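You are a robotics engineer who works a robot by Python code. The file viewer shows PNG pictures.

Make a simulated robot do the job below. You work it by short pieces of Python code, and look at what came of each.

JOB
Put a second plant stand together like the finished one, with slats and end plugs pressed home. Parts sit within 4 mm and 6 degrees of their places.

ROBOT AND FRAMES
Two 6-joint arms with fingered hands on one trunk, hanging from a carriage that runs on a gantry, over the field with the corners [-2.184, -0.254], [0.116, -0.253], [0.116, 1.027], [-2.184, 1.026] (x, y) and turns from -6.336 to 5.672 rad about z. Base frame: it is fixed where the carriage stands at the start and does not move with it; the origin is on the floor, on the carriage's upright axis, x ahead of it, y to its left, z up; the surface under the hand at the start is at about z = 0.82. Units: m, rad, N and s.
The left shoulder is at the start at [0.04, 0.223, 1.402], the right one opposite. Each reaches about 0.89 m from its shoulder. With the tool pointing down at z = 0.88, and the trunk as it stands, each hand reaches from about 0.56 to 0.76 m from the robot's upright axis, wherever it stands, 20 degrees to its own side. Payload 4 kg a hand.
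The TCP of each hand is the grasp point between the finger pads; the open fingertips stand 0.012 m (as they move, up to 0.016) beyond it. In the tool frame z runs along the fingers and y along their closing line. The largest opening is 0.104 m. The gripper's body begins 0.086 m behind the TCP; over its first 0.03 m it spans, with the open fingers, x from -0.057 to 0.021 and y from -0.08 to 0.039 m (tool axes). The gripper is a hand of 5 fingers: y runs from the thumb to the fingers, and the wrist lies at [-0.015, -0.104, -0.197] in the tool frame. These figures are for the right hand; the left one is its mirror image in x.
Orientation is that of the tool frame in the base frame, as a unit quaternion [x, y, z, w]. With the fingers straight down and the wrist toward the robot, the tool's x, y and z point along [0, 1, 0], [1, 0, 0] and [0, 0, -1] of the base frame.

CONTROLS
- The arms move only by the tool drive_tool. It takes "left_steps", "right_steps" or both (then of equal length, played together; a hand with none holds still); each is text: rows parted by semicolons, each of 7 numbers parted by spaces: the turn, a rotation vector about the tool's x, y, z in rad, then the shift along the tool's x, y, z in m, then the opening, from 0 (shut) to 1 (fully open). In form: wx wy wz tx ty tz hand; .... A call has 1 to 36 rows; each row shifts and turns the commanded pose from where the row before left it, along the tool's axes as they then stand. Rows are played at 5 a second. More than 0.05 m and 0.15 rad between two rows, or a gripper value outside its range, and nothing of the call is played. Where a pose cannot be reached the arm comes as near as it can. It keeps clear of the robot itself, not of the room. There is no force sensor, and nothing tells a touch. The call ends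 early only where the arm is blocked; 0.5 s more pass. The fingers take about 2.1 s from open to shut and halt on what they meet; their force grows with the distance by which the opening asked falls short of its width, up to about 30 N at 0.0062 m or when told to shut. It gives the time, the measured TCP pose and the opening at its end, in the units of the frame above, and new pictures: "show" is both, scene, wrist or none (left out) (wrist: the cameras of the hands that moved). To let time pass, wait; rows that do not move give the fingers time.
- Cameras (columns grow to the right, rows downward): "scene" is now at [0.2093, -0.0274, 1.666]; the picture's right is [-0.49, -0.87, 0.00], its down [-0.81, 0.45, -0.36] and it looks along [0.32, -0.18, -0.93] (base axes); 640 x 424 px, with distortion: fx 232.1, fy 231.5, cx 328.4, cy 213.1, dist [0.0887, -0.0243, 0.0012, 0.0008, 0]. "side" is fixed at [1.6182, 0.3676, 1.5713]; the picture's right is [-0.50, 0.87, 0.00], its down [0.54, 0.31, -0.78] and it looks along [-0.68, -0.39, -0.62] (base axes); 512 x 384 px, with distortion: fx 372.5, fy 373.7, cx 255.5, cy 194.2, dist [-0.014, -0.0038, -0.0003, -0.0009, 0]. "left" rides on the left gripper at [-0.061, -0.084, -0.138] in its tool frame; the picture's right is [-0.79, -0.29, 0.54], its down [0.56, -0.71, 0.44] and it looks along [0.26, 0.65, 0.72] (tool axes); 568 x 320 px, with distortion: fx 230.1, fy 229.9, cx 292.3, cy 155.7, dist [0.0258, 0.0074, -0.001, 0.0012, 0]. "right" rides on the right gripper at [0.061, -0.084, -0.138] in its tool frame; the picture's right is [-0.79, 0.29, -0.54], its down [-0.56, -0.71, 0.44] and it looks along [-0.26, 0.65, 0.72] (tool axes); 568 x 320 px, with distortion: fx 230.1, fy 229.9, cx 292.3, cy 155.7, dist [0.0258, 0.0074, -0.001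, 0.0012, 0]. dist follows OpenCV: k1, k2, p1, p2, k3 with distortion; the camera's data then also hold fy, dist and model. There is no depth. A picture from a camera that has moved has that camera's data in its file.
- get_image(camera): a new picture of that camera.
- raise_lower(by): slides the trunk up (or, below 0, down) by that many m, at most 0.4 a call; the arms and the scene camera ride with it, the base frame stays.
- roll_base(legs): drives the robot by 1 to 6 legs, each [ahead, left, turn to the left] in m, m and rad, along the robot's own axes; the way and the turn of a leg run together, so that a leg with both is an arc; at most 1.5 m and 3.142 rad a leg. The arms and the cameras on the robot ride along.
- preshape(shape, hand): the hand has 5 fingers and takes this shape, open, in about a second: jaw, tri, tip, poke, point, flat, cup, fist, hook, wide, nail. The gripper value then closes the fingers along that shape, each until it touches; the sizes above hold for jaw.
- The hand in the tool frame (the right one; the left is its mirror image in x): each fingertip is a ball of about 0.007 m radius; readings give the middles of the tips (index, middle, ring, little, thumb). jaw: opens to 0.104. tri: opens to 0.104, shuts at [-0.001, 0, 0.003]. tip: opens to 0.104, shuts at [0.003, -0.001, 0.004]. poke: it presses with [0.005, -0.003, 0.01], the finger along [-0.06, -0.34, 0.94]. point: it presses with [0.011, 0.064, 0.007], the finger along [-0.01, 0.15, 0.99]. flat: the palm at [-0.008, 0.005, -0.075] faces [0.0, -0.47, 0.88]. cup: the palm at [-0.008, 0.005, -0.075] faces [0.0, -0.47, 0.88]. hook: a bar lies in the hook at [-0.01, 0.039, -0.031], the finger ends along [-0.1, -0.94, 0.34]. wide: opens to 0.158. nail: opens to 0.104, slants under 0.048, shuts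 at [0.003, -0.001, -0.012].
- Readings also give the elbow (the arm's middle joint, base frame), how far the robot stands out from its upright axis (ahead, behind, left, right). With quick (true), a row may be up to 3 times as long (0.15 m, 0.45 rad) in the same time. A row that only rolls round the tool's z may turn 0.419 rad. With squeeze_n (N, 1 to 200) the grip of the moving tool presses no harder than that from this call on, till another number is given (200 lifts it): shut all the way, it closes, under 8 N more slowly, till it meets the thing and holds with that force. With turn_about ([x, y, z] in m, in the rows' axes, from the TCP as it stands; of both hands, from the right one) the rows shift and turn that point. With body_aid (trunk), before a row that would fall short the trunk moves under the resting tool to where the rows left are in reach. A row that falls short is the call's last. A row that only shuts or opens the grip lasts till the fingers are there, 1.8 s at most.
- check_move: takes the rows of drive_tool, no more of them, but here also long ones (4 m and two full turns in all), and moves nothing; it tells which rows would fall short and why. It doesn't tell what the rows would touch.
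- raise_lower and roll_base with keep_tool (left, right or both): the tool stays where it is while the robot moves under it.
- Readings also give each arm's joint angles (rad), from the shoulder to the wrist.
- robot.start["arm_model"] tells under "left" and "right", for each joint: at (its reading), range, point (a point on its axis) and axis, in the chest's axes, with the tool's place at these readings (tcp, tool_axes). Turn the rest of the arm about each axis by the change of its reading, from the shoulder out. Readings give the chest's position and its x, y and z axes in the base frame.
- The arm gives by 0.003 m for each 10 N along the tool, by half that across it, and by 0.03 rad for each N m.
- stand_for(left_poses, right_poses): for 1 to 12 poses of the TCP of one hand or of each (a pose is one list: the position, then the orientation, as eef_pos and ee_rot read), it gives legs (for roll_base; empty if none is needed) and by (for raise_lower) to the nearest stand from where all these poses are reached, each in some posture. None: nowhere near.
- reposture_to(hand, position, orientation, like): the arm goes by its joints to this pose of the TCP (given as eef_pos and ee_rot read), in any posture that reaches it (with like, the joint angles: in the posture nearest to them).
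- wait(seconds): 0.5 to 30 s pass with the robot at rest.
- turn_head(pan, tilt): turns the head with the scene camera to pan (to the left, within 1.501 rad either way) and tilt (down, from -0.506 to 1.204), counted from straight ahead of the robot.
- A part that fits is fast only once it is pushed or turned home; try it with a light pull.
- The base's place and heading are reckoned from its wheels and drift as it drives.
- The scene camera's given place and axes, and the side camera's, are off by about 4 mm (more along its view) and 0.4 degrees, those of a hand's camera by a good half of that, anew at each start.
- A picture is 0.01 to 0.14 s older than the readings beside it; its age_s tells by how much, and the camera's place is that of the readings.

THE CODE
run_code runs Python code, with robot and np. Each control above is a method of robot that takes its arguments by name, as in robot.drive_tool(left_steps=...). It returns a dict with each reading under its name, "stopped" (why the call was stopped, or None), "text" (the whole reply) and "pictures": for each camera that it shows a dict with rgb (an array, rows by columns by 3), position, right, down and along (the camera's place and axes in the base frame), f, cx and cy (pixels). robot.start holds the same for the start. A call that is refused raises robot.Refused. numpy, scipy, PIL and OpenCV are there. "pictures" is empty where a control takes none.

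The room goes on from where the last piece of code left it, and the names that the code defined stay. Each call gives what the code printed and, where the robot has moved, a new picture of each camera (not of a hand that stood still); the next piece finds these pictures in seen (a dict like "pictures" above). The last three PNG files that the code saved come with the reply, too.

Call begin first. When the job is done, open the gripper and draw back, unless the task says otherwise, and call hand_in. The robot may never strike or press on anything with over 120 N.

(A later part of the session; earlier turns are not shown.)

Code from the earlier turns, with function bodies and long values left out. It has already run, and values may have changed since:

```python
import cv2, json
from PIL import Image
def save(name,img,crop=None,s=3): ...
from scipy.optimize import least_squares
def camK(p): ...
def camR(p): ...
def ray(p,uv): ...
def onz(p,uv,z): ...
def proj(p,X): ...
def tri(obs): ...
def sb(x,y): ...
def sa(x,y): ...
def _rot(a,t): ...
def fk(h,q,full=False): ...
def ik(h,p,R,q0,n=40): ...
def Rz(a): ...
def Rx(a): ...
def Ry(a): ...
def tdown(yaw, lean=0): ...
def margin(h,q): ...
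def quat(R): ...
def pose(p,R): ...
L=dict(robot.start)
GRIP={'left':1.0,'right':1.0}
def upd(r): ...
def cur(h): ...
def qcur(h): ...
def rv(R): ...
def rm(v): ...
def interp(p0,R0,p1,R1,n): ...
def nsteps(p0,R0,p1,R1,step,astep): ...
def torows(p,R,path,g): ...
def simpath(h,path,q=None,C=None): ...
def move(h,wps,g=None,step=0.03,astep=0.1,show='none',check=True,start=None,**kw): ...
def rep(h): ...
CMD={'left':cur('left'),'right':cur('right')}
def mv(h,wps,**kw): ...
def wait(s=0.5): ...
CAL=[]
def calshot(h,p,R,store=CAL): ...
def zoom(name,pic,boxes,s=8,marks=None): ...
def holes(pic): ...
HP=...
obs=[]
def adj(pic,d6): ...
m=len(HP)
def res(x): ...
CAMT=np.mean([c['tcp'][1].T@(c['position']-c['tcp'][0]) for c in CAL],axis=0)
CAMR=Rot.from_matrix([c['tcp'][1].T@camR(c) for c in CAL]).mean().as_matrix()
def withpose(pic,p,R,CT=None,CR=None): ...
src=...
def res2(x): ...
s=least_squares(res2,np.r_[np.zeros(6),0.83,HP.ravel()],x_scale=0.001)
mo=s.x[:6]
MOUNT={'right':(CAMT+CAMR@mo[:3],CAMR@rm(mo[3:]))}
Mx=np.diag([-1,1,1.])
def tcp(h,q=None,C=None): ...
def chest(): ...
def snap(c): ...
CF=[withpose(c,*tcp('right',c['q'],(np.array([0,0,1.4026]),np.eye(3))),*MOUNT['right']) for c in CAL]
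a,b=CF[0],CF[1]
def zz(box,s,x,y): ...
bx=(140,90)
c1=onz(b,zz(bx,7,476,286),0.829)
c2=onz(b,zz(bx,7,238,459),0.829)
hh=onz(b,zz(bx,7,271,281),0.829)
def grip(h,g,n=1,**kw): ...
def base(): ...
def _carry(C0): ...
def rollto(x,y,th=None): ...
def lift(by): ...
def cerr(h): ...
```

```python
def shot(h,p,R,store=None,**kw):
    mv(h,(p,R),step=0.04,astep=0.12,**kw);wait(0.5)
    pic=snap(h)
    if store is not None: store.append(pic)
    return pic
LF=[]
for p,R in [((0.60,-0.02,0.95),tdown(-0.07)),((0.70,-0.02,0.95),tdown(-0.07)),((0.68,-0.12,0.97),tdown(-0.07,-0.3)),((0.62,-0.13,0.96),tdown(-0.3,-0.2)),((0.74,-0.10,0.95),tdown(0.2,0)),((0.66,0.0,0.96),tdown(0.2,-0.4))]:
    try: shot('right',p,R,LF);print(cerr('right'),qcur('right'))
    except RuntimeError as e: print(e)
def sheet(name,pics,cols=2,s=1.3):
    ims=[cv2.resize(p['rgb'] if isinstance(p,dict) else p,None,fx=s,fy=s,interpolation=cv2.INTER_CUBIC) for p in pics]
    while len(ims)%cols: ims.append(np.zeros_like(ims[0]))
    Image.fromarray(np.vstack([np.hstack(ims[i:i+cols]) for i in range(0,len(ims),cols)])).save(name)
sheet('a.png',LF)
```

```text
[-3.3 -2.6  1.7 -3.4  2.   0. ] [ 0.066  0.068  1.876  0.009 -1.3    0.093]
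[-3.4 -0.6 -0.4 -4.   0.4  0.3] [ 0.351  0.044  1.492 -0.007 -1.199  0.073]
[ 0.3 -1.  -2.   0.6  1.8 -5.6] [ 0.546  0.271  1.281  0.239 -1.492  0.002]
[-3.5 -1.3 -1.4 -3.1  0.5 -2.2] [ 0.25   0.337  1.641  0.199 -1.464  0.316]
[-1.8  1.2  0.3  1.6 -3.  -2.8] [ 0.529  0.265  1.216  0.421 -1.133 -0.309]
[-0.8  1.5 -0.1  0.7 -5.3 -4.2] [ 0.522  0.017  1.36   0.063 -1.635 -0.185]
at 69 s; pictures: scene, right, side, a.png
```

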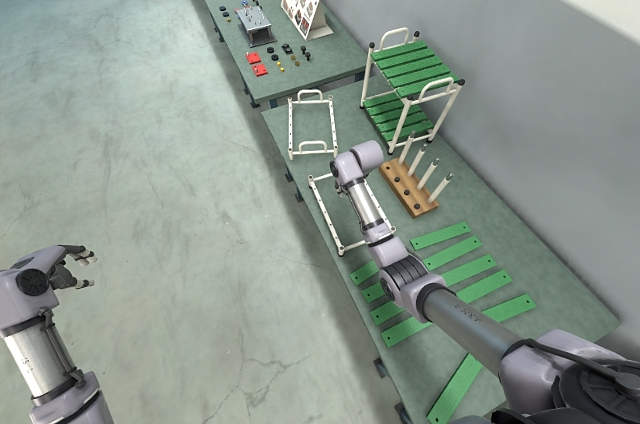

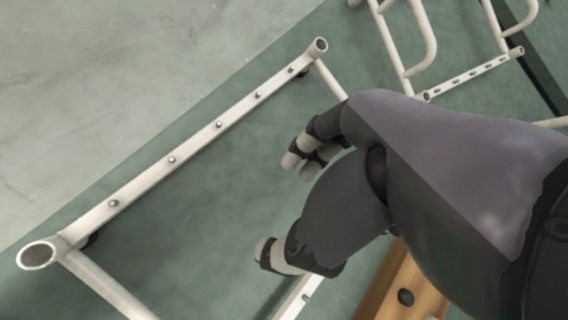

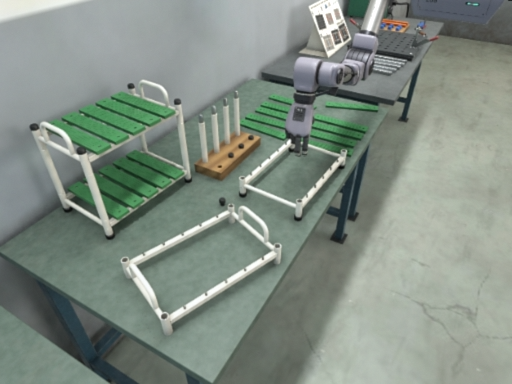

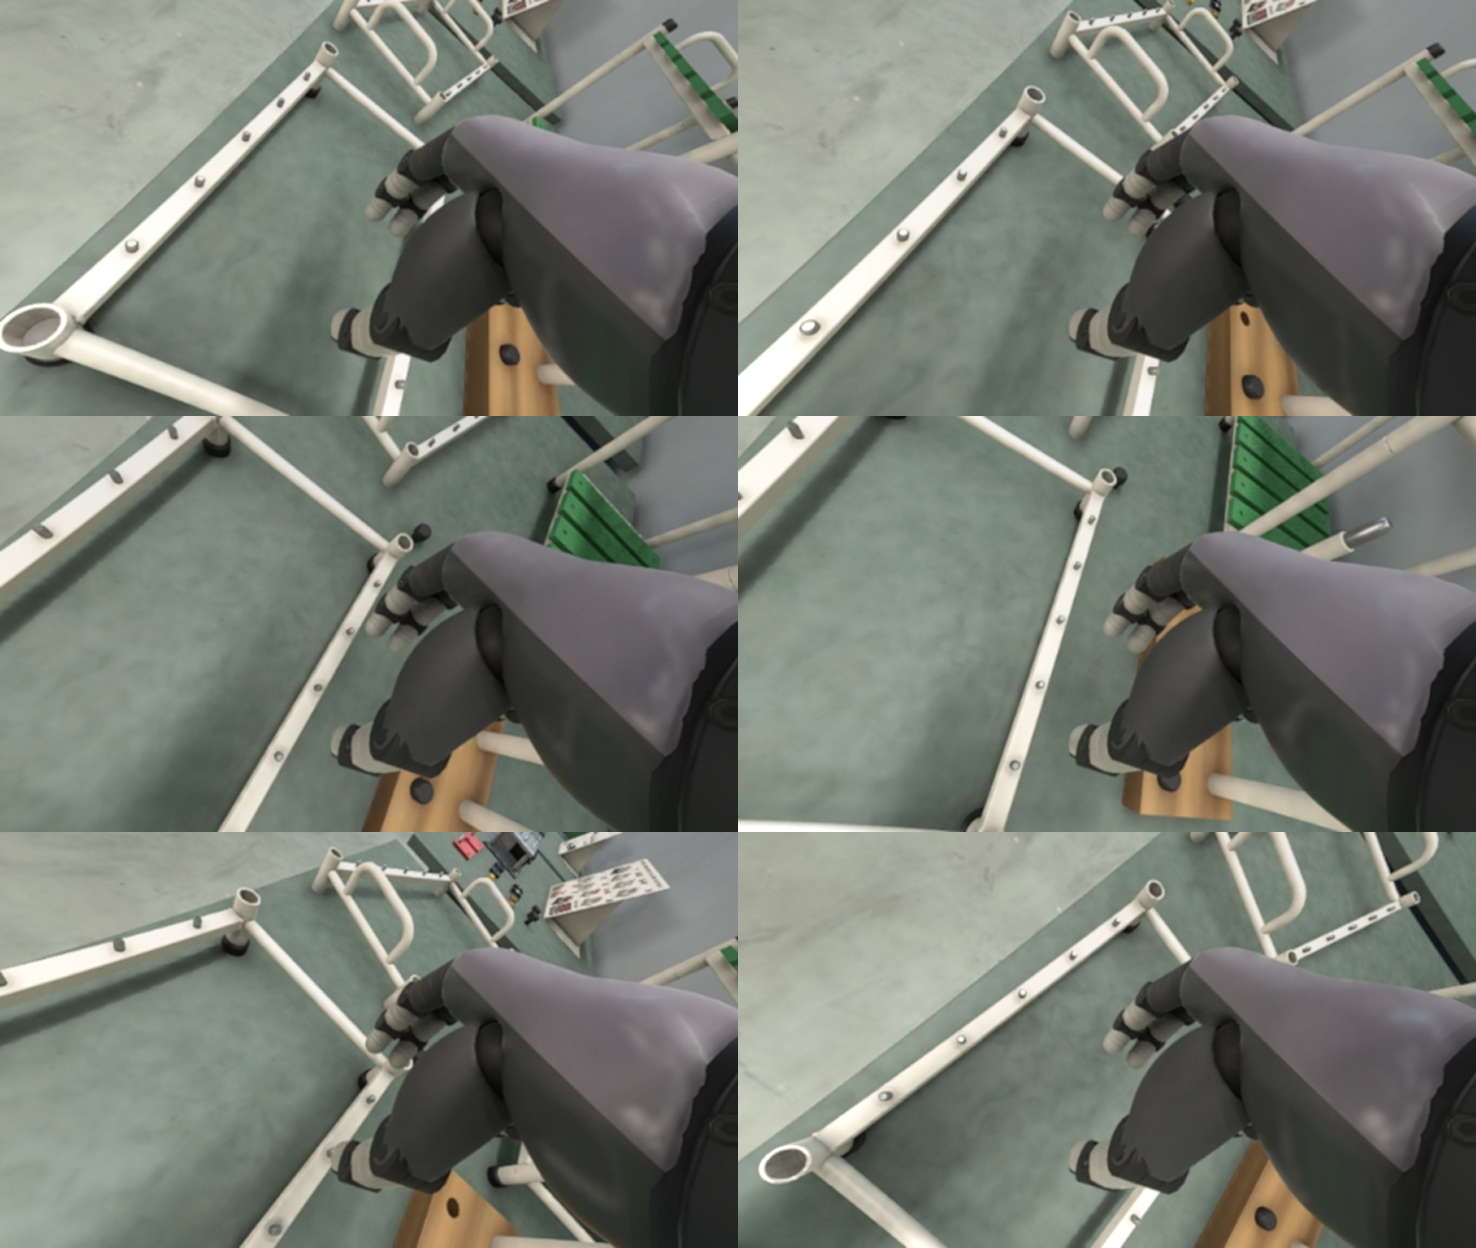

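```python
from scipy.ndimage import map_coordinates,gaussian_filter1d
HANDPOLY=np.array([(568,125),(480,115),(400,90),(370,84),(345,95),(315,112),(285,135),(275,170),(292,190),(292,215),(275,232),(245,235),(235,310),(300,320),(300,290),(345,285),(390,245),(410,265),(470,320),(568,320)])
def handmask(pic):
    m=np.zeros(pic['rgb'].shape[:2],np.uint8)
    if pic.get('hand')=='right': cv2.fillPoly(m,[HANDPOLY],1)
    if pic.get('hand')=='left': cv2.fillPoly(m,[np.c_[584-HANDPOLY[:,0],HANDPOLY[:,1]]-[0,0]],1);m[125:,:20]=1
    if 'mask' in pic: m|=pic['mask']
    return m
def fproj(p,X):
    Y=(X-p['position'])@(p['_R'] if '_R' in p else camR(p));z=np.maximum(Y[:,2],1e-3);x=Y[:,0]/z;y=Y[:,1]/z;r2=np.minimum(x*x+y*y,3.5);k=p['dist']
    f=1+k[0]*r2+k[1]*r2*r2
    return np.c_[p['f']*(x*f+2*k[2]*x*y+k[3]*(r2+2*x*x))+p['cx'],p['fy']*(y*f+k[2]*(r2+2*y*y)+2*k[3]*x*y)+p['cy']]
def unit(v): return v/np.linalg.norm(v,axis=-1,keepdims=True)
def e_line(A,B,out,n,pol=1):
    t=np.linspace(0,1,n)[:,None];return (A+(B-A)*t,np.tile(unit(B-A),(n,1)),np.tile(out,(n,1)),np.full(n,pol))
def e_cyl(A,B,r,cam,n,pol=1):
    a=unit(B-A);v=cam-A;v=v-a*(v@a);D=np.linalg.norm(v);v/=D;w=np.cross(a,v);c=min(r/D,.99);s=np.sqrt(1-c*c)
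    return [e_line(A+r*o,B+r*o,o,n,pol) for o in(c*v+s*w,c*v-s*w)]
def e_circ(C,ax,r,n,pol=1,a0=0,a1=2*np.pi,ref=None):
    ref=np.array([1,0,0.]) if ref is None else ref
    u=unit(ref-ax*(ref@ax));v=np.cross(ax,u);t=(a0+(a1-a0)*(np.arange(n)+.5)/n)[:,None];o=np.cos(t)*u+np.sin(t)*v
    return (C+r*o,-np.sin(t)*u+np.cos(t)*v,o,np.full(n,pol))
def cat(es): return [np.concatenate([e[i] for e in es]) for i in range(4)]
def chan(pic,kind):
    im=pic['rgb'].astype(np.float32)
    if kind=='white': return im[...,0]
    if kind=='green': return 2*(im[...,1]-0.5*(im[...,0]+im[...,2]))
    if kind=='G': return im[...,1]
def efit(pics,model,x0,free,kind='white',ranges=(6,4,2.5,2,2),thr=6,prior=None,verbose=True,draw=None):
    """model(x(dict),cam)->edges; pol=+1: darker outside"""
    x=dict(x0);I=[chan(p,kind) for p in pics];M=[handmask(p) for p in pics]
    for p in pics:p['_R']=camR(p)
    for rg in ranges:
        data=[]
        for p,im,mk in zip(pics,I,M):
            X,T,O,pol=cat(model(x,p['position'],x));uv=fproj(p,X);t=unit(fproj(p,X+1e-4*T)-uv);nn=np.c_[-t[:,1],t[:,0]]
            nn*=np.sign(np.sum(nn*(fproj(p,X+1e-4*O)-uv),axis=1))[:,None]
            H,W=im.shape;ok=((X-p['position'])@p['_R'][:,2]>0.03)&(uv[:,0]>3)&(uv[:,0]<W-4)&(uv[:,1]>3)&(uv[:,1]<H-4)
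            ok[ok]=mk[uv[ok,1].round().astype(int),uv[ok,0].round().astype(int)]==0
            idx=np.nonzero(ok)[0];s=np.arange(-rg-1,rg+1.01,0.25)
            S=uv[idx,None,:]+s[None,:,None]*nn[idx,None,:]
            pr=map_coordinates(im,[S[...,1],S[...,0]],order=1,mode='nearest')
            g=-gaussian_filter1d(pr,2.5,axis=1,order=1,mode='nearest')*4*pol[idx,None]
            k=np.argmax((g*np.exp(-0.5*(s/(rg*1.2))**2))[:,3:-3],axis=1)+3;ar=np.arange(len(idx))
            for _ in range(3): k=np.clip(k+(g[ar,k+1]>g[ar,k]).astype(int)-(g[ar,k-1]>g[ar,k]).astype(int),2,len(s)-3)
            g0,gm,gp=g[ar,k],g[ar,k-1],g[ar,k+1];good=(g0>thr)&(g0>=gm)&(g0>=gp)
            off=s[k]+0.25*0.5*(gm-gp)/np.minimum(gm-2*g0+gp,-1e-6)
            idx=idx[good];data.append((idx,uv[idx]+off[good,None]*nn[idx],nn[idx]))
        xr=dict(x)
        def rs(v):
            y=dict(x);y.update(zip(free,v));r=[]
            for p,(idx,pt,nn) in zip(pics,data):
                X=cat(model(y,p['position'],xr))[0][idx];r.append(np.sum((fproj(p,X)-pt)*nn,axis=1))
            if prior: r.append(np.array([0.3*(y[k]-x0[k])/sd for k,sd in prior.items()]))
            return np.concatenate(r)
        so=least_squares(rs,[x[k] for k in free],loss='cauchy',f_scale=max(0.35,rg/5),x_scale=0.001,max_nfev=15,diff_step=None)
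        x.update(zip(free,so.x))
    r=so.fun;x['_n']=len(r);x['_mad']=float(np.median(np.abs(r)))
    if verbose: print({k:round(float(x[k]),4) for k in free},'n',len(r),'mad %.2f'%x['_mad'])
    if draw:
        ims=[]
        for p,(idx,pt,nn) in zip(pics,data):
            s_=2.6 if len(pics)<3 else 1.3
            im=cv2.resize(p['rgb'],None,fx=s_,fy=s_,interpolation=cv2.INTER_CUBIC);uv=fproj(p,cat(model(x,p['position'],x))[0])
            for i,(u,v) in enumerate(uv):
                if 0<u<p['rgb'].shape[1] and 0<v<p['rgb'].shape[0]: cv2.circle(im,(int((u+.5)*s_),int((v+.5)*s_)),1,(255,0,0) if i in idx else (0,0,255),-1)
            ims.append(im)
        sheet(draw,ims,1 if len(pics)<3 else 2,1)
    return x
def fpose(x): return np.array([x['x'],x['y'],x['z']]),Rz(x['yaw'])@Ry(x.get('pitch',0))@Rx(x.get('roll',0))
def m_frame(x,cam,xr):
    # origin: centre, at the height of the socket tops
    o,R=fpose(x);c=R.T@(cam-o);o2,R2=fpose(xr);cr=R2.T@(cam-o2);es=[];A=np.array;Lx,Ly=x['Lx'],x['Ly'];Z=A([0,0,1.])
    for sy in(-1,1):
        if x.get('rails',1):
          for sd in(-1,1):
            y=sy*Ly+sd*x['w'];vis=sd*(cr[1]-(sy*xr['Ly']+sd*xr['w']))
            z=-x['dr'] if vis<0 else -x['dr']-x['hr']
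            if vis<0 or vis>0.04: es.append(e_line(A([-0.135,y,z]),A([0.135,y,z]),A([0,sd,0.]) if vis<0 else A([0,sd,-1.]),30))
        for sx in(-1,1):
            C=A([sx*Lx,sy*Ly,0]);es.append(e_circ(C,Z,x['ri'],14,-1))
            rf=cr-A([sx*xr['Lx'],sy*xr['Ly'],0]);rf[2]=0
            es.append(e_circ(C,Z,x['ro'],6,1,np.pi*.6,np.pi*1.4,rf))
            es+=e_cyl(C-Z*0.003,C-Z*0.018,x['ro'],c,3)
    for sx in(-1,1): es+=e_cyl(A([sx*Lx,-0.08,-x['dc']]),A([sx*Lx,0.08,-x['dc']]),x['rc'],c,18)
    return [(X@R.T+o,T@R.T,O@R.T,p) for X,T,O,p in es]
F0=dict(x=0.685,y=-0.018,z=0.90,yaw=-0.07,Lx=0.16,Ly=0.1,w=0.008,dr=0.025,hr=0.014,ri=0.0075,ro=0.01,dc=0.032,rc=0.006)
F=efit(LF,m_frame,F0,['x','y','z','yaw'],ranges=(10,6,4))
F=efit(LF,m_frame,F,list(F0),ranges=(6,4,3,2,2),draw='a.png')
```

```text
{'x': 0.6796, 'y': -0.0172, 'z': 0.8943, 'yaw': -0.0624} n 712 mad 1.00
{'x': 0.6791, 'y': -0.0165, 'z': 0.8892, 'yaw': -0.0631, 'Lx': 0.1596, 'Ly': 0.1007, 'w': 0.0057, 'dr': 0.0172, 'hr': 0.0265, 'ri': 0.0073, 'ro': 0.0096, 'dc': 0.025, 'rc': 0.0059} n 714 mad 0.34
at 69 s; pictures: a.png
```

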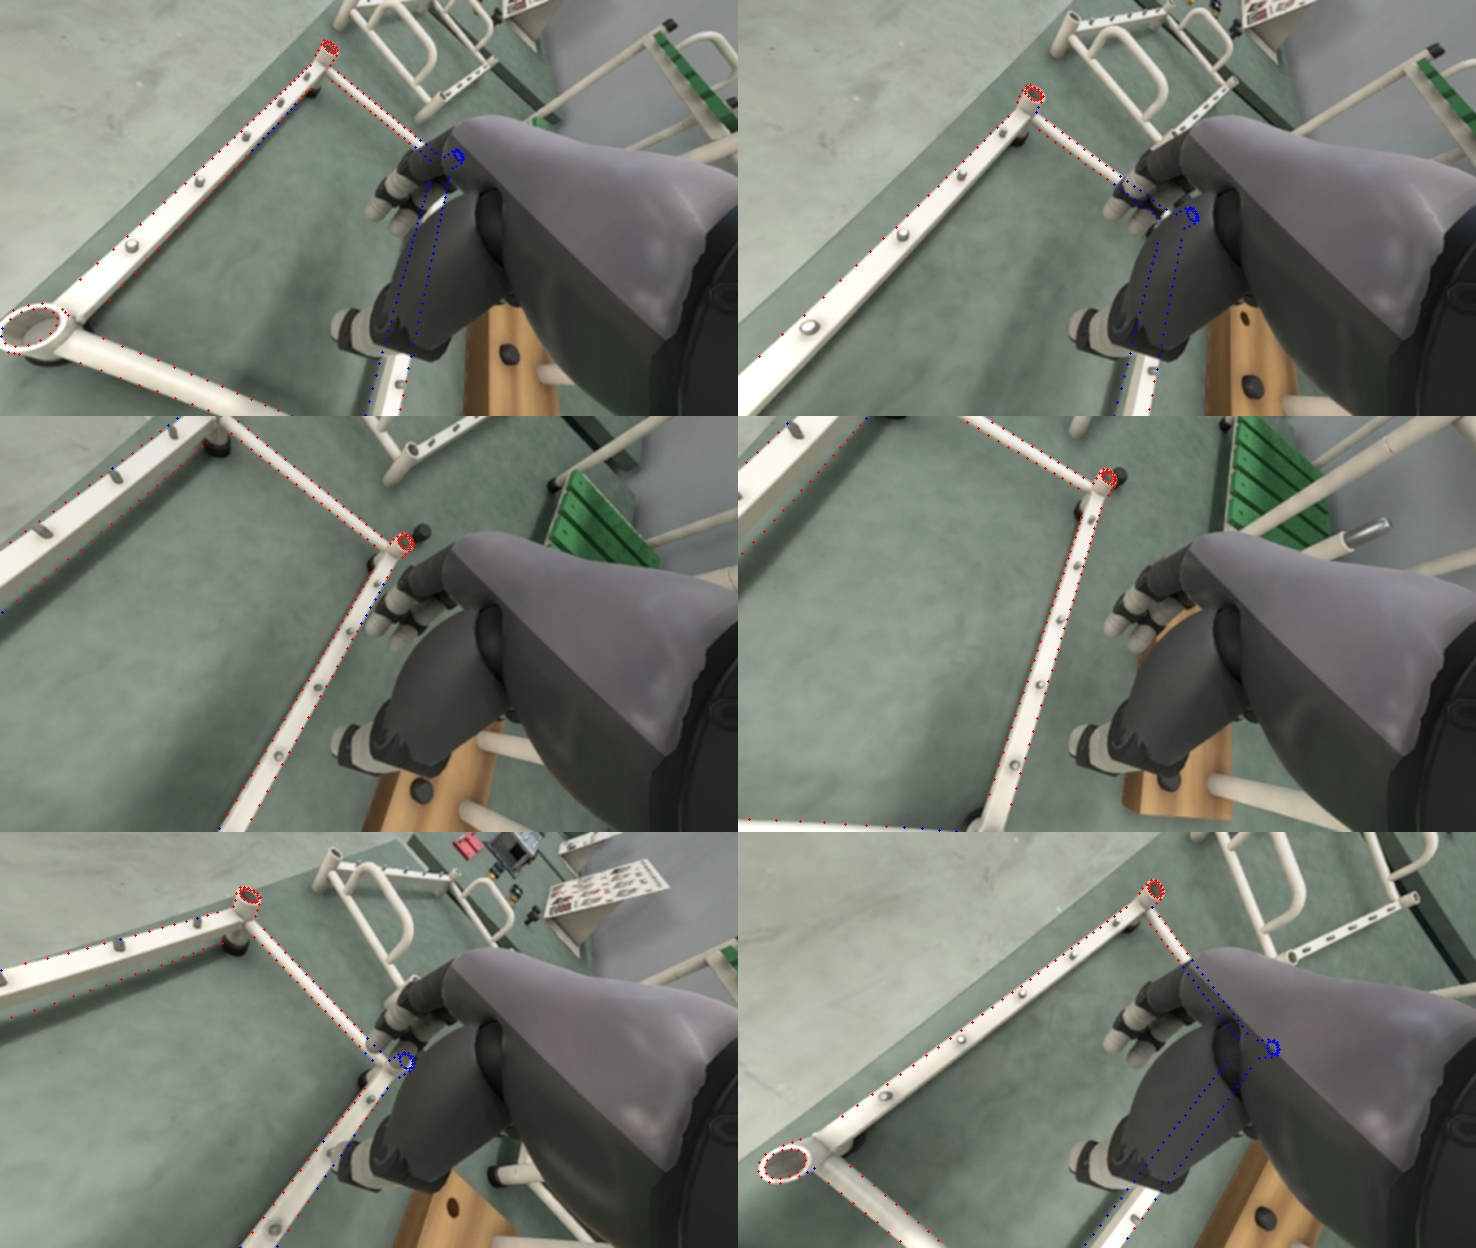

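```python
def m_frame(x,cam,xr):
    o,R=fpose(x);c=R.T@(cam-o);o2,R2=fpose(xr);cr=R2.T@(cam-o2);es=[];A=np.array;Lx,Ly=x['Lx'],x['Ly'];Z=A([0,0,1.])
    for sy in(-1,1):
        if x.get('rails',1):
          for sd in(-1,1):
            y=sy*Ly+sd*x['w'];vis=sd*(cr[1]-(sy*xr['Ly']+sd*xr['w']))
            if vis<0 or vis>0.05: es.append(e_line(A([-0.135,y,-x['dr']]),A([0.135,y,-x['dr']]),A([0,sd,0.]),30))
        for sx in(-1,1):
            C=A([sx*Lx,sy*Ly,0]);es.append(e_circ(C,Z,x['ri'],14,-1))
            rf=cr-A([sx*xr['Lx'],sy*xr['Ly'],0]);rf[2]=0
            es.append(e_circ(C,Z,x['ro'],6,1,np.pi*.6,np.pi*1.4,rf))
            if np.linalg.norm(rf)>0.06: es+=e_cyl(C-Z*0.003,C-Z*0.012,x['ro'],c,3)
    for sx in(-1,1): es+=e_cyl(A([sx*Lx,-0.08,-x['dc']]),A([sx*Lx,0.08,-x['dc']]),x['rc'],c,18)
    return [(X@R.T+o,T@R.T,O@R.T,p) for X,T,O,p in es]
fr=[k for k in F0 if k!='hr']
F=efit(LF,m_frame,dict(F,w=0.007),fr,ranges=(4,3,2,2,1.5))
def edgepts(pic,model,x): return fproj(pic,cat(model(x,pic['position'],x))[0])
zoom('a.png',LF[0],[(0,160,130,290)],8,edgepts(LF[0],m_frame,F))
zoom('b.png',LF[4],[(70,30,220,110)],9,edgepts(LF[4],m_frame,F))
zoom('c.png',LF[2],[(0,20,120,130)],9)
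```

```text
{'x': 0.6787, 'y': -0.0163, 'z': 0.8903, 'yaw': -0.0638, 'Lx': 0.159, 'Ly': 0.0999, 'w': 0.007, 'dr': 0.0198, 'ri': 0.0074, 'ro': 0.0096, 'dc': 0.025, 'rc': 0.0057} n 613 mad 0.34
at 69 s; pictures: a.png, b.png, c.png
```

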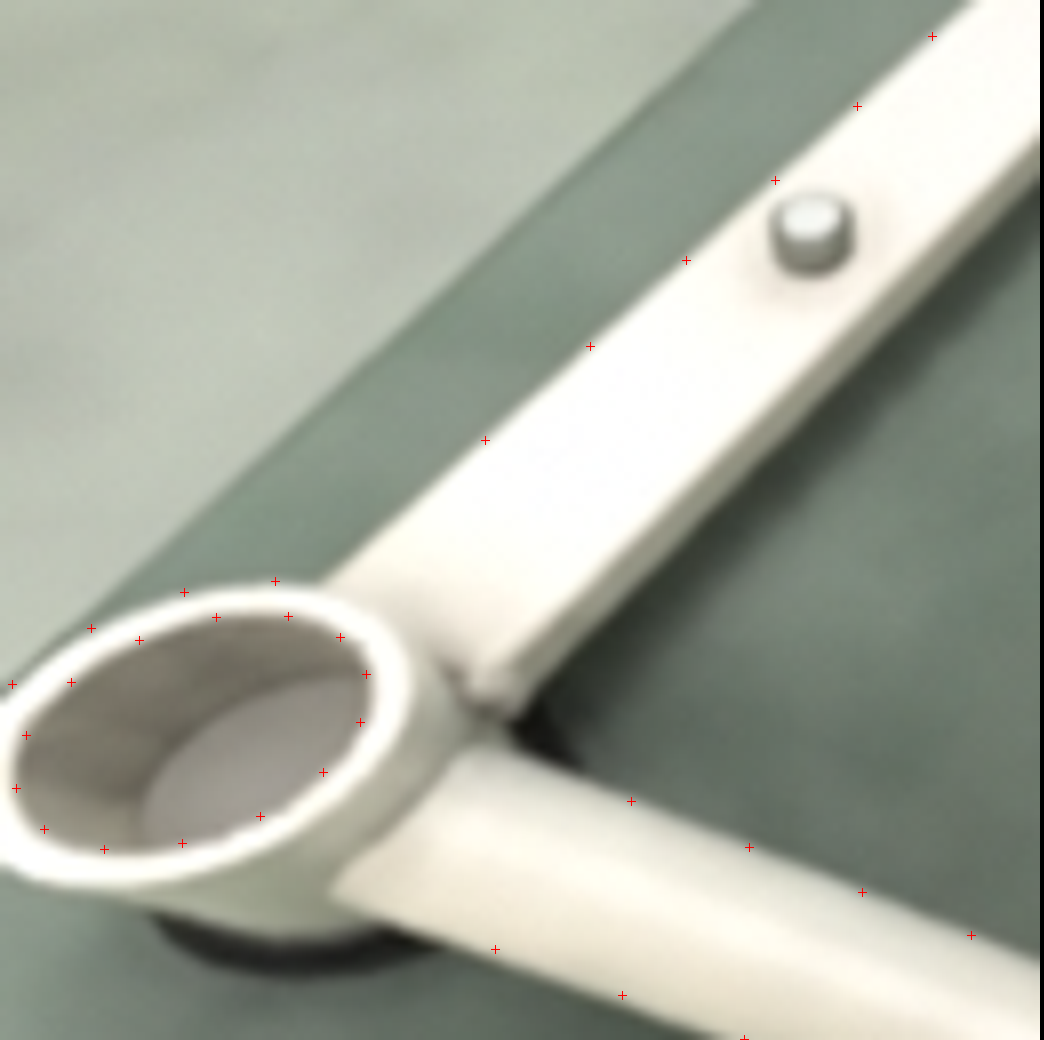

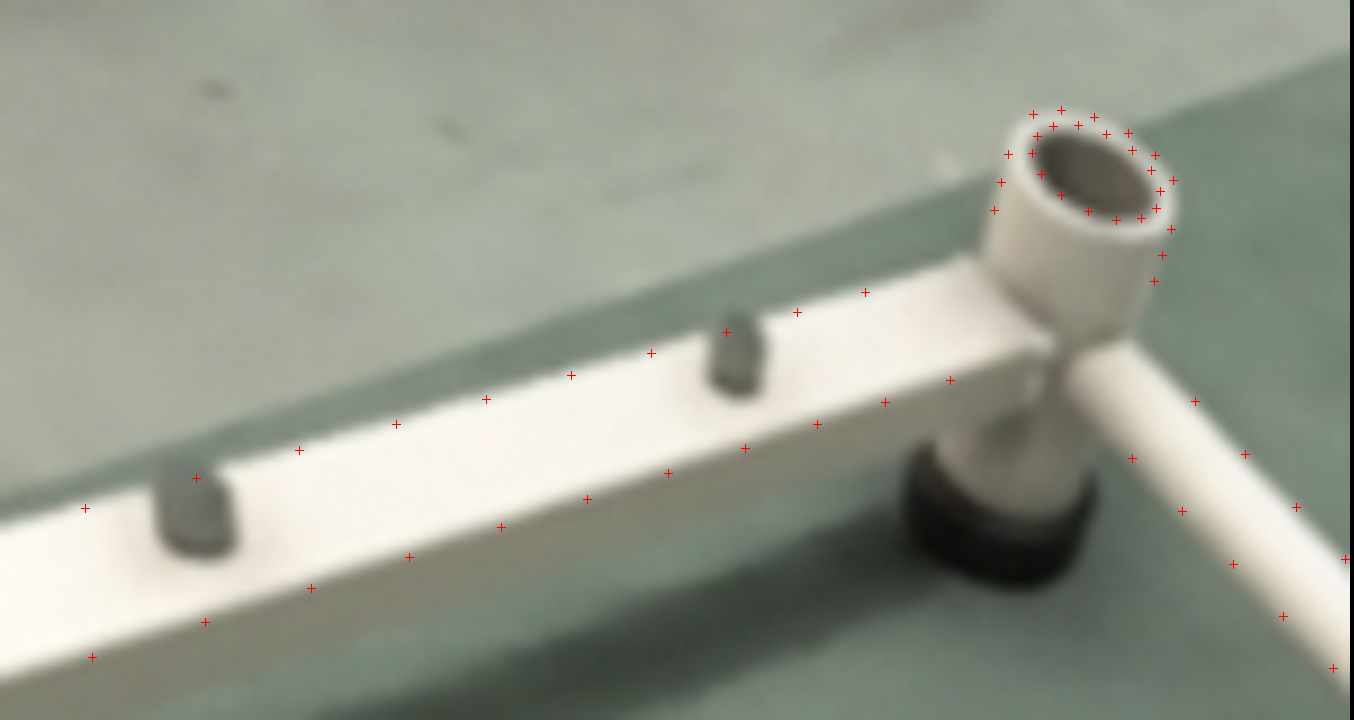

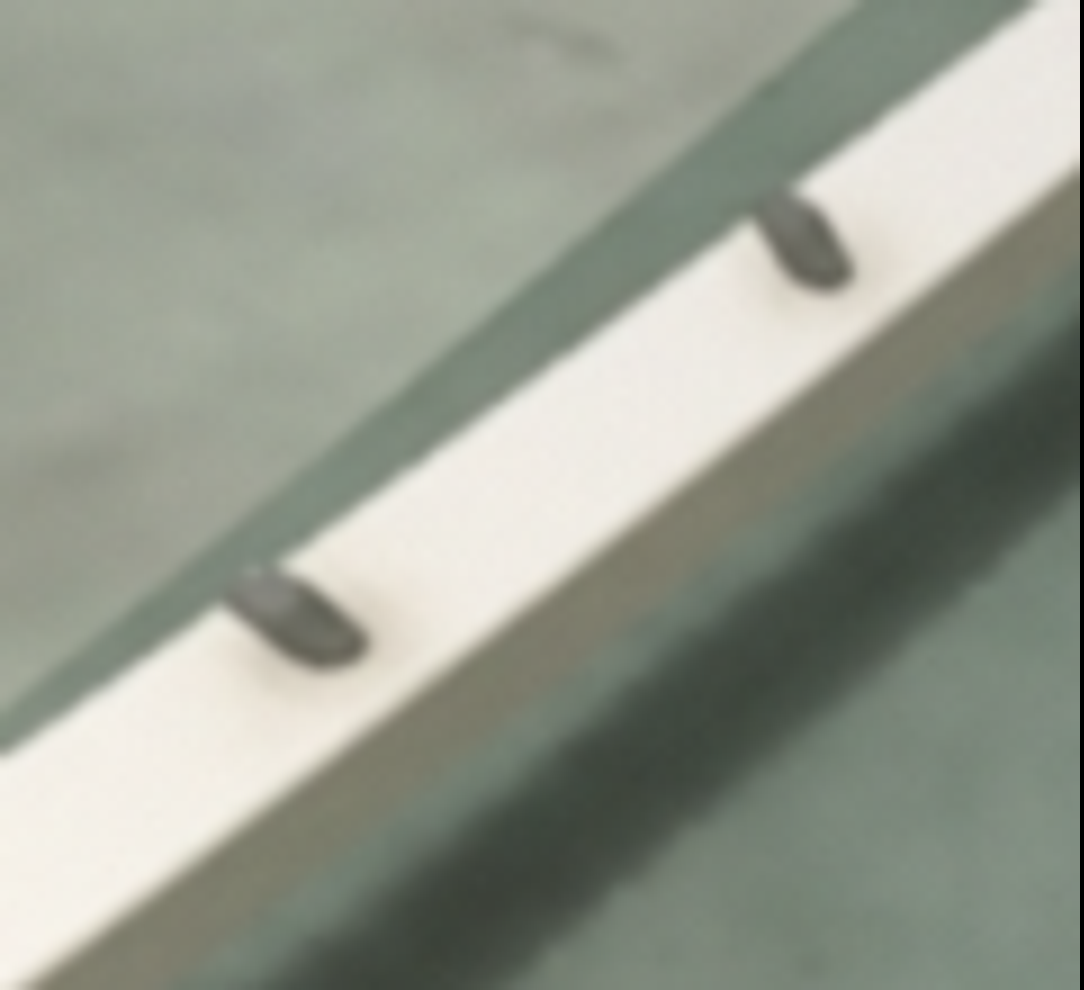

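```python
def m_pins(x,cam,xr):
    o,R=fpose(x);c=R.T@(cam-o);o2,R2=fpose(xr);cr=R2.T@(cam-o2);es=[];A=np.array;Z=A([0,0,1.])
    for sy in(-1,1):
        for k in range(-2,3):
            if k in x.get('covered',()): continue
            C=A([k*x['pp'],sy*x['Ly'],-x['dr']]);rf=cr-A([k*xr['pp'],sy*xr['Ly'],0]);rf[2]=0
            es.append(e_circ(C,Z,x['rp'],5,-1,-np.pi/2,np.pi/2,rf));es+=e_cyl(C+Z*0.002,C+Z*0.004,x['rp'],c,2,-1)
    return [(X@R.T+o,T@R.T,O@R.T,p) for X,T,O,p in es]
def m_fp(x,cam,xr): return m_frame(x,cam,xr)+m_pins(x,cam,xr)
o,R=fpose(F)
for uv in [zz((0,160),8,812,245)]: print(R.T@(onz(LF[0],uv,0.872)-o))
for uv in [zz((70,30),9,203,535),zz((70,30),9,738,382)]: print(R.T@(onz(LF[4],uv,0.8705)-o))
F=efit(LF,m_fp,dict(F,pp=0.056,rp=0.0025),fr+['pp','rp'],ranges=(3,2,2,1.5))
# mount + per-picture consistency
for i,p in enumerate(LF): efit([p],m_fp,F,['x','y','z','yaw'],ranges=(2,1.5),prior={'z':0.003})
```

```text
[-0.1111  0.1002 -0.0183]
[ 0.057   0.1011 -0.0198]
[ 0.1126  0.1006 -0.0198]
{'x': 0.6792, 'y': -0.0163, 'z': 0.8898, 'yaw': -0.0641, 'Lx': 0.1595, 'Ly': 0.0998, 'w': 0.0069, 'dr': 0.0185, 'ri': 0.0075, 'ro': 0.0097, 'dc': 0.0256, 'rc': 0.0058, 'pp': 0.0559, 'rp': 0.0027} n 916 mad 0.31
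{'x': 0.6792, 'y': -0.0163, 'z': 0.8899, 'yaw': -0.0638} n 177 mad 0.15
{'x': 0.6801, 'y': -0.0169, 'z': 0.8903, 'yaw': -0.0631} n 109 mad 0.09
{'x': 0.6792, 'y': -0.0167, 'z': 0.8889, 'yaw': -0.0639} n 175 mad 0.18
{'x': 0.6794, 'y': -0.0164, 'z': 0.8899, 'yaw': -0.0638} n 157 mad 0.19
{'x': 0.6793, 'y': -0.0157, 'z': 0.889, 'yaw': -0.0621} n 132 mad 0.16
{'x': 0.6795, 'y': -0.0159, 'z': 0.89, 'yaw': -0.0624} n 168 mad 0.13
at 69 s; pictures: none, as the robot has not moved
```

```python
F.update(Lx=0.16,Ly=0.1,pp=0.056)
def m_slat(x,cam,xr):
    o,R=fpose(x);A=np.array;es=[];w,l=x['w'],x['l']
    # slat axes: x across, y along; origin centre of top face
    for s in(-1,1):
        es.append(e_line(A([s*w,-l+.004,0]),A([s*w,l-.004,0]),A([s,0,0.]),40))
        es.append(e_line(A([-w+.004,s*l,0]),A([w-.004,s*l,0]),A([0,s,0.]),10))
        es.append(e_circ(A([0,s*x['hy'],0]),A([0,0,1.]),x['rh'],16,-1))
    return [(X@R.T+o,T@R.T,O@R.T,p) for X,T,O,p in es]
SL=dict(x=0.44,y=-0.014,z=0.829,yaw=0.06,w=0.021,l=0.116,hy=0.1,rh=0.0034)
SP=[]
shot('right',(0.44,-0.014,0.96),tdown(0.06),SP)
shot('right',(0.44,-0.014,0.90),tdown(0.06),SP)
for p in SP: print([onz(p,h[:2],0.829).round(4) for h in holes(p)])
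S=efit(SP,m_slat,SL,['x','y','yaw'],kind='green',ranges=(10,6,3))
S=efit(SP,m_slat,S,['x','y','z','yaw','w','l','rh'],kind='green',ranges=(3,2,2),draw='a.png')
```

```text
[array([0.4244, 0.0848, 0.829 ]), array([0.3588, 0.0743, 0.829 ]), array([ 0.4416, -0.1783,  0.829 ])]
[array([0.4246, 0.0849, 0.829 ]), array([ 0.4334, -0.0052,  0.829 ]), array([ 0.4191, -0.0034,  0.829 ]), array([0.3591, 0.0744, 0.829 ]), array([ 0.4416, -0.1783,  0.829 ])]
{'x': 0.4362, 'y': -0.0141, 'yaw': 0.1162} n 155 mad 0.51
{'x': 0.4358, 'y': -0.0148, 'z': 0.8308, 'yaw': 0.1158, 'w': 0.0213, 'l': 0.1163, 'rh': 0.0029} n 155 mad 0.10
at 73 s; pictures: scene, right, side, a.png
```

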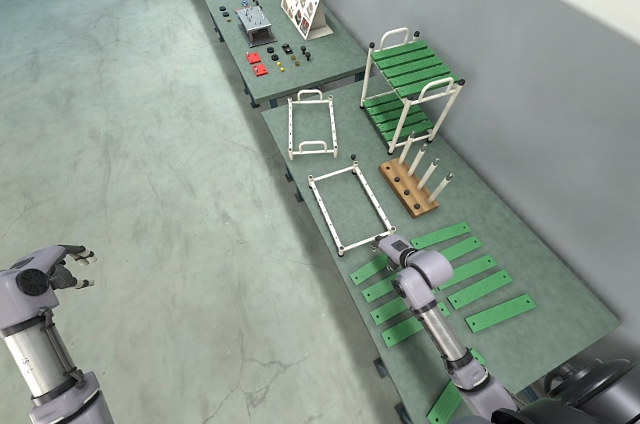

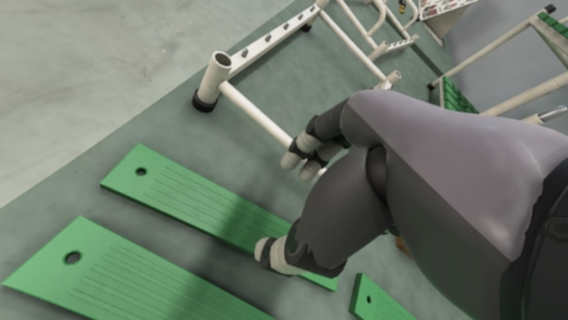

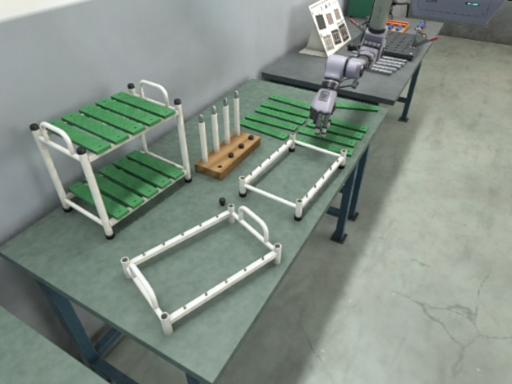

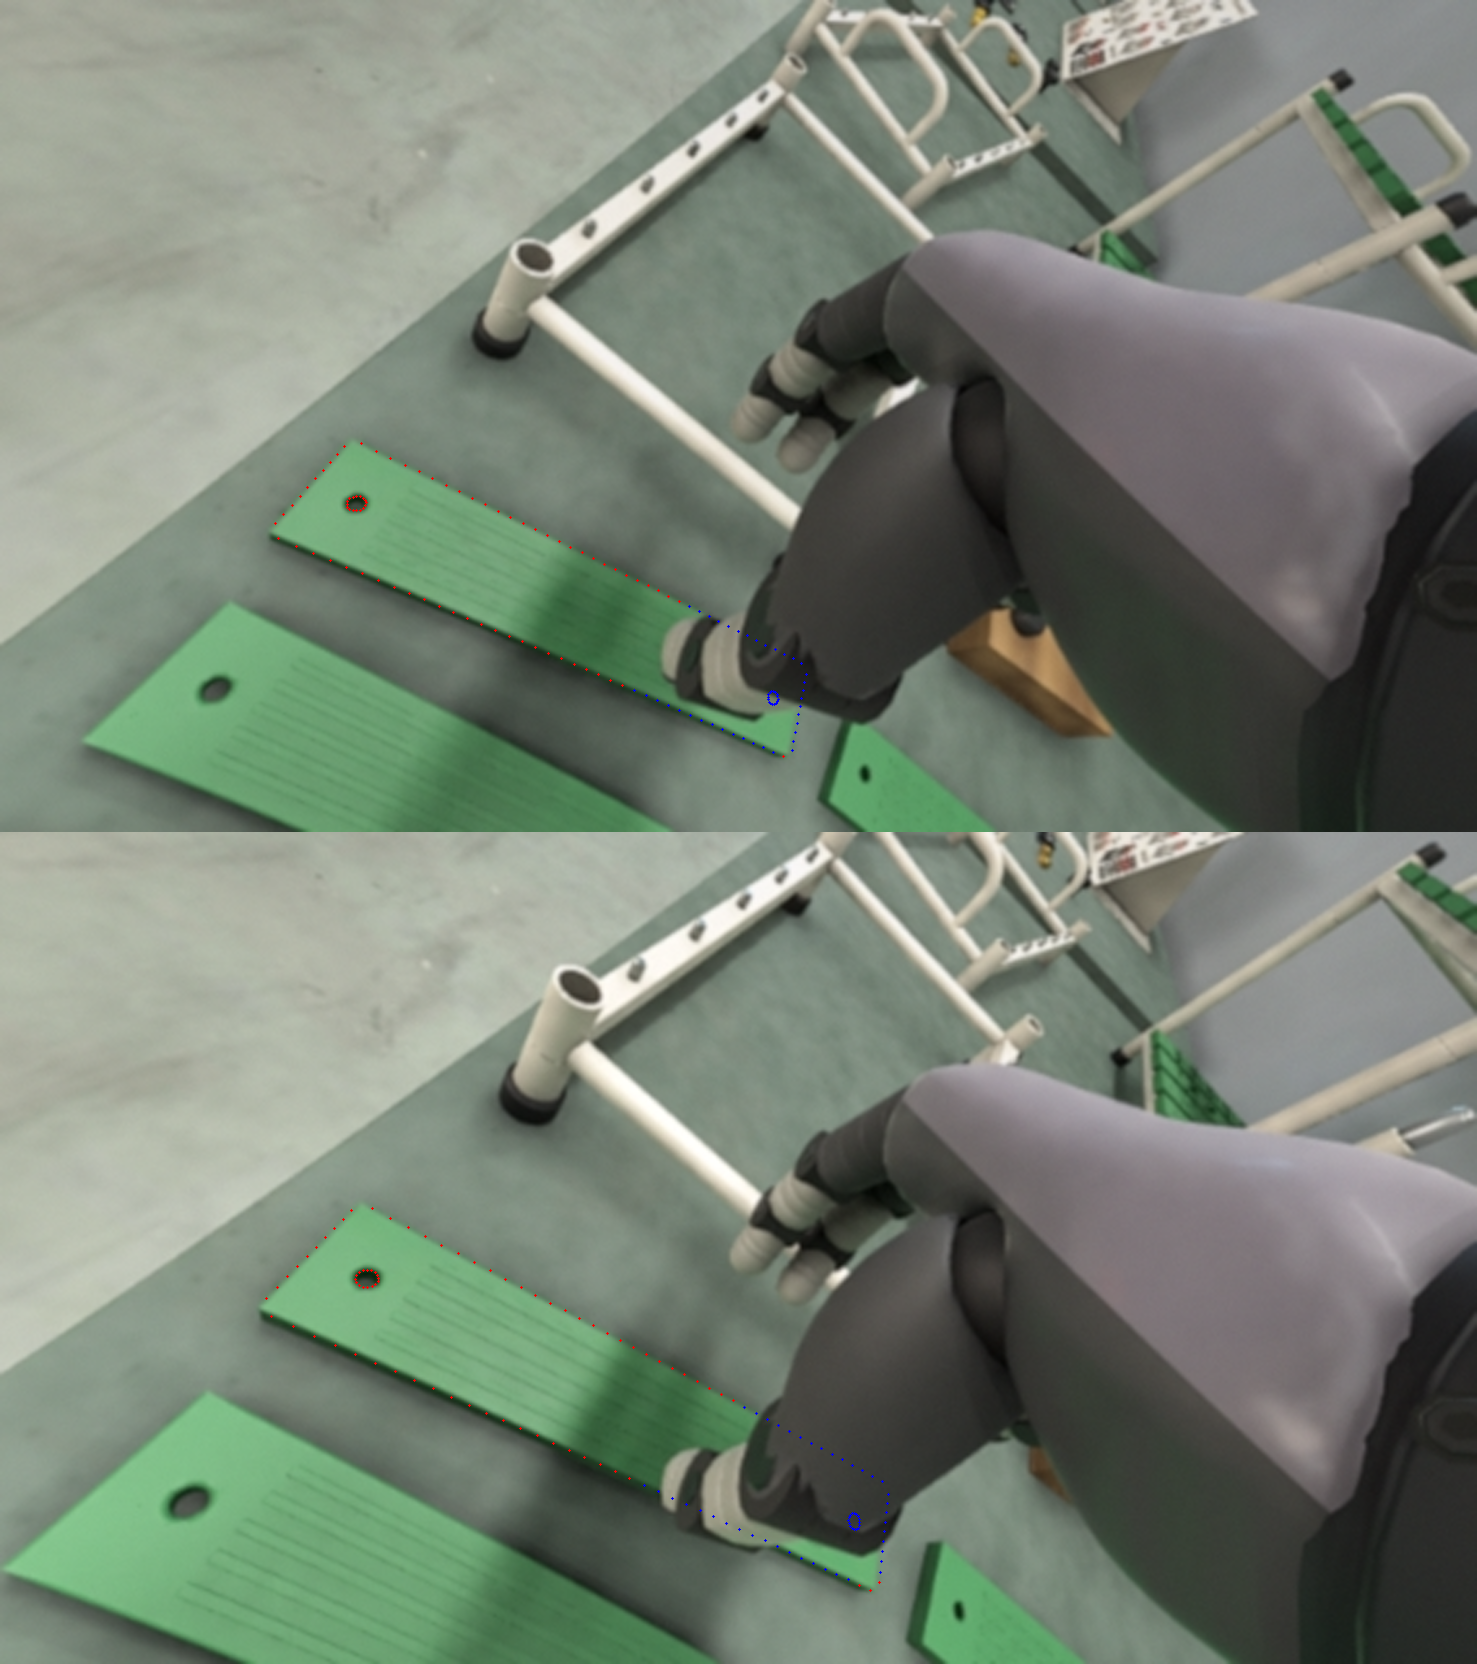

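```python
BIAS={h:np.zeros(6) for h in('left','right')}
def go(h,p,R,**kw):
    b=BIAS[h];return mv(h,(np.array(p)+b[:3],rm(b[3:])@R),**kw)
def terr(h,p,R):
    pp,RR=tcp(h);return np.r_[pp-p,rv(RR@R.T)]
def servo(h,p,R,n=4,tol=0.0006,atol=0.003,gain=0.8,verbose=True,**kw):
    p=np.array(p,float)
    for i in range(n):
        go(h,p,R,**kw);wait(0.5);e=terr(h,p,R)
        if verbose: print(' servo',(e*1000).round(1))
        if (np.abs(e[:3]).max()<tol and np.abs(e[3:]).max()<atol) or i==n-1: break
        BIAS[h]-=gain*e
    return e
Rg=tdown(S['yaw']);pg=np.array([S['x'],S['y'],0.85])
servo('right',pg,Rg)
for z in(0.84,0.836,0.834,0.832,0.830,0.828):
    pg[2]=z;go('right',pg,Rg,step=0.005);wait(0.5);e=terr('right',pg,Rg);print(z,(e*1000).round(1),tcp('right')[0][2].round(4),L['right_fingertips'][0],L['right_fingertips'][4])
    if e[2]>0.002: break
```

```text
servo [-2.1  0.4 -0.6 -5.5  3.3 -2.9]
 servo [-0.4  0.5 -0.4  2.3  1.1 -2.2]
0.84 [ 0.3  0.9 -0.7  4.  -0.6 -3.1] 0.8393 [0.0087, 0.0352, 0.0035] [-0.0002, -0.0362, 0.0033]
0.836 [ 0.7  0.4 -0.5  2.9 -0.8 -3.2] 0.8355 [0.0087, 0.0352, 0.0035] [-0.0002, -0.0362, 0.0033]
0.834 [ 0.5  0.1 -0.   1.7 -1.  -2.4] 0.834 [0.0087, 0.0352, 0.0035] [-0.0002, -0.0362, 0.0033]
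0.832 [-0.1 -0.3  0.   0.4 -0.2 -1.7] 0.832 [0.0087, 0.0352, 0.0035] [-0.0002, -0.0362, 0.0033]
0.83 [ 1.8  0.   2.5  2.3 -1.1 -1.8] 0.8325 [0.0091, 0.0358, 0.0042] [0.0003, -0.0367, 0.003]
at 81 s; pictures: scene, right, side
```

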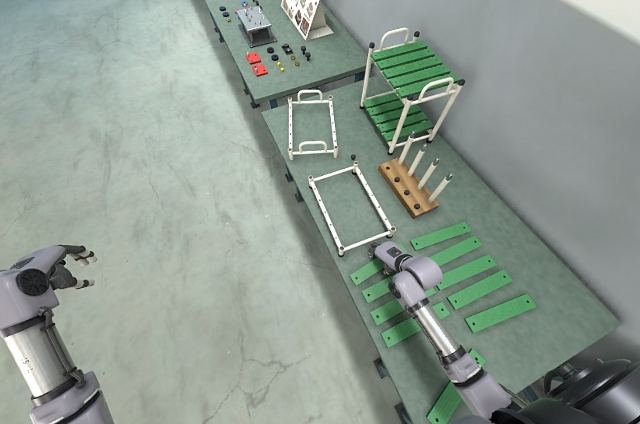

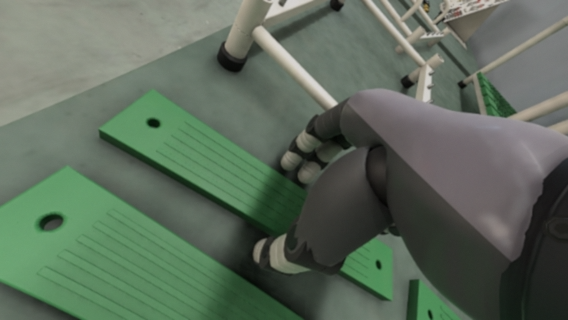

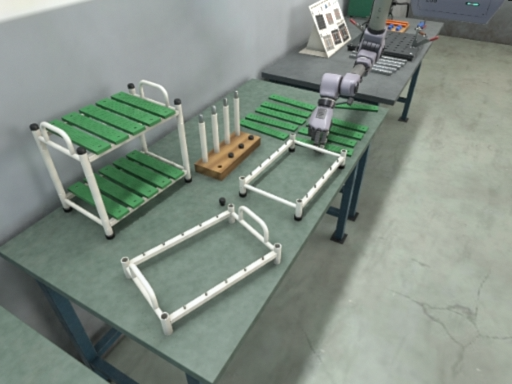

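```python
pg[2]=0.8328;go('right',pg,Rg);wait(0.5);print((terr('right',pg,Rg)*1000).round(1))
grip('right',0.0,2,squeeze_n=15);print(L['right_opening'],L['right_fingertips'],(terr('right',pg,Rg)*1000).round(1))
p1=snap('right')
go('right',pg+[0,0,0.03],Rg,step=0.008);wait(0.5);print(L['right_opening'],L['right_fingertips'],(terr('right',pg+[0,0,0.03],Rg)*1000).round(1))
p2=snap('right')
def intool(pic):
    q=withpose(pic,np.zeros(3),np.eye(3),*MOUNT[pic['hand']]);q.pop('_R',None);return q
HANDPOLY=np.array([(568,125),(480,115),(400,90),(370,84),(345,95),(315,112),(285,135),(275,170),(292,190),(292,215),(275,222),(250,225),(248,268),(285,282),(335,282),(350,255),(385,232),(400,250),(470,320),(568,320)])
print(holes(p1),holes(p2))
sheet('a.png',[p1,p2],1,2.2)
```

```text
[ 2.2  1.   0.9  1.9 -2.3 -2.8]
0.0357 [[0.0081, 0.0247, 0.0034], [-0.0104, 0.0241, 0.0033], [-0.0265, -0.0066, -0.0629], [-0.0429, -0.0096, -0.0679], [-0.0004, -0.0272, 0.0029]] [ 2.3  1.   0.9  1.9 -2.3 -2.8]
0.0357 [[0.0081, 0.0247, 0.0034], [-0.0104, 0.0241, 0.0033], [-0.0274, -0.005, -0.0661], [-0.0424, -0.0082, -0.0701], [-0.0003, -0.0286, 0.0031]] [ 1.1 -0.6  1.9  1.3 -1.5 -2.8]
[[155.5193 124.0563  83.5877]
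 [ 52.7694 224.2986 263.4069]
 [378.2033 264.6108  35.2439]
 [249.9745 306.0475  22.8333]
 [243.1848 309.9716  17.5833]
 [229.3537 311.5122  13.6667]
 [     nan      nan      nan]] [[155.2981 125.1359  80.5   ]
 [ 64.0828 233.9496 168.4381]
 [379.5001 264.9751  36.6032]
 [224.7958 288.9253  26.3889]
 [396.4418 310.3111  30.6955]]
at 86 s; pictures: scene, right, side, a.png
```

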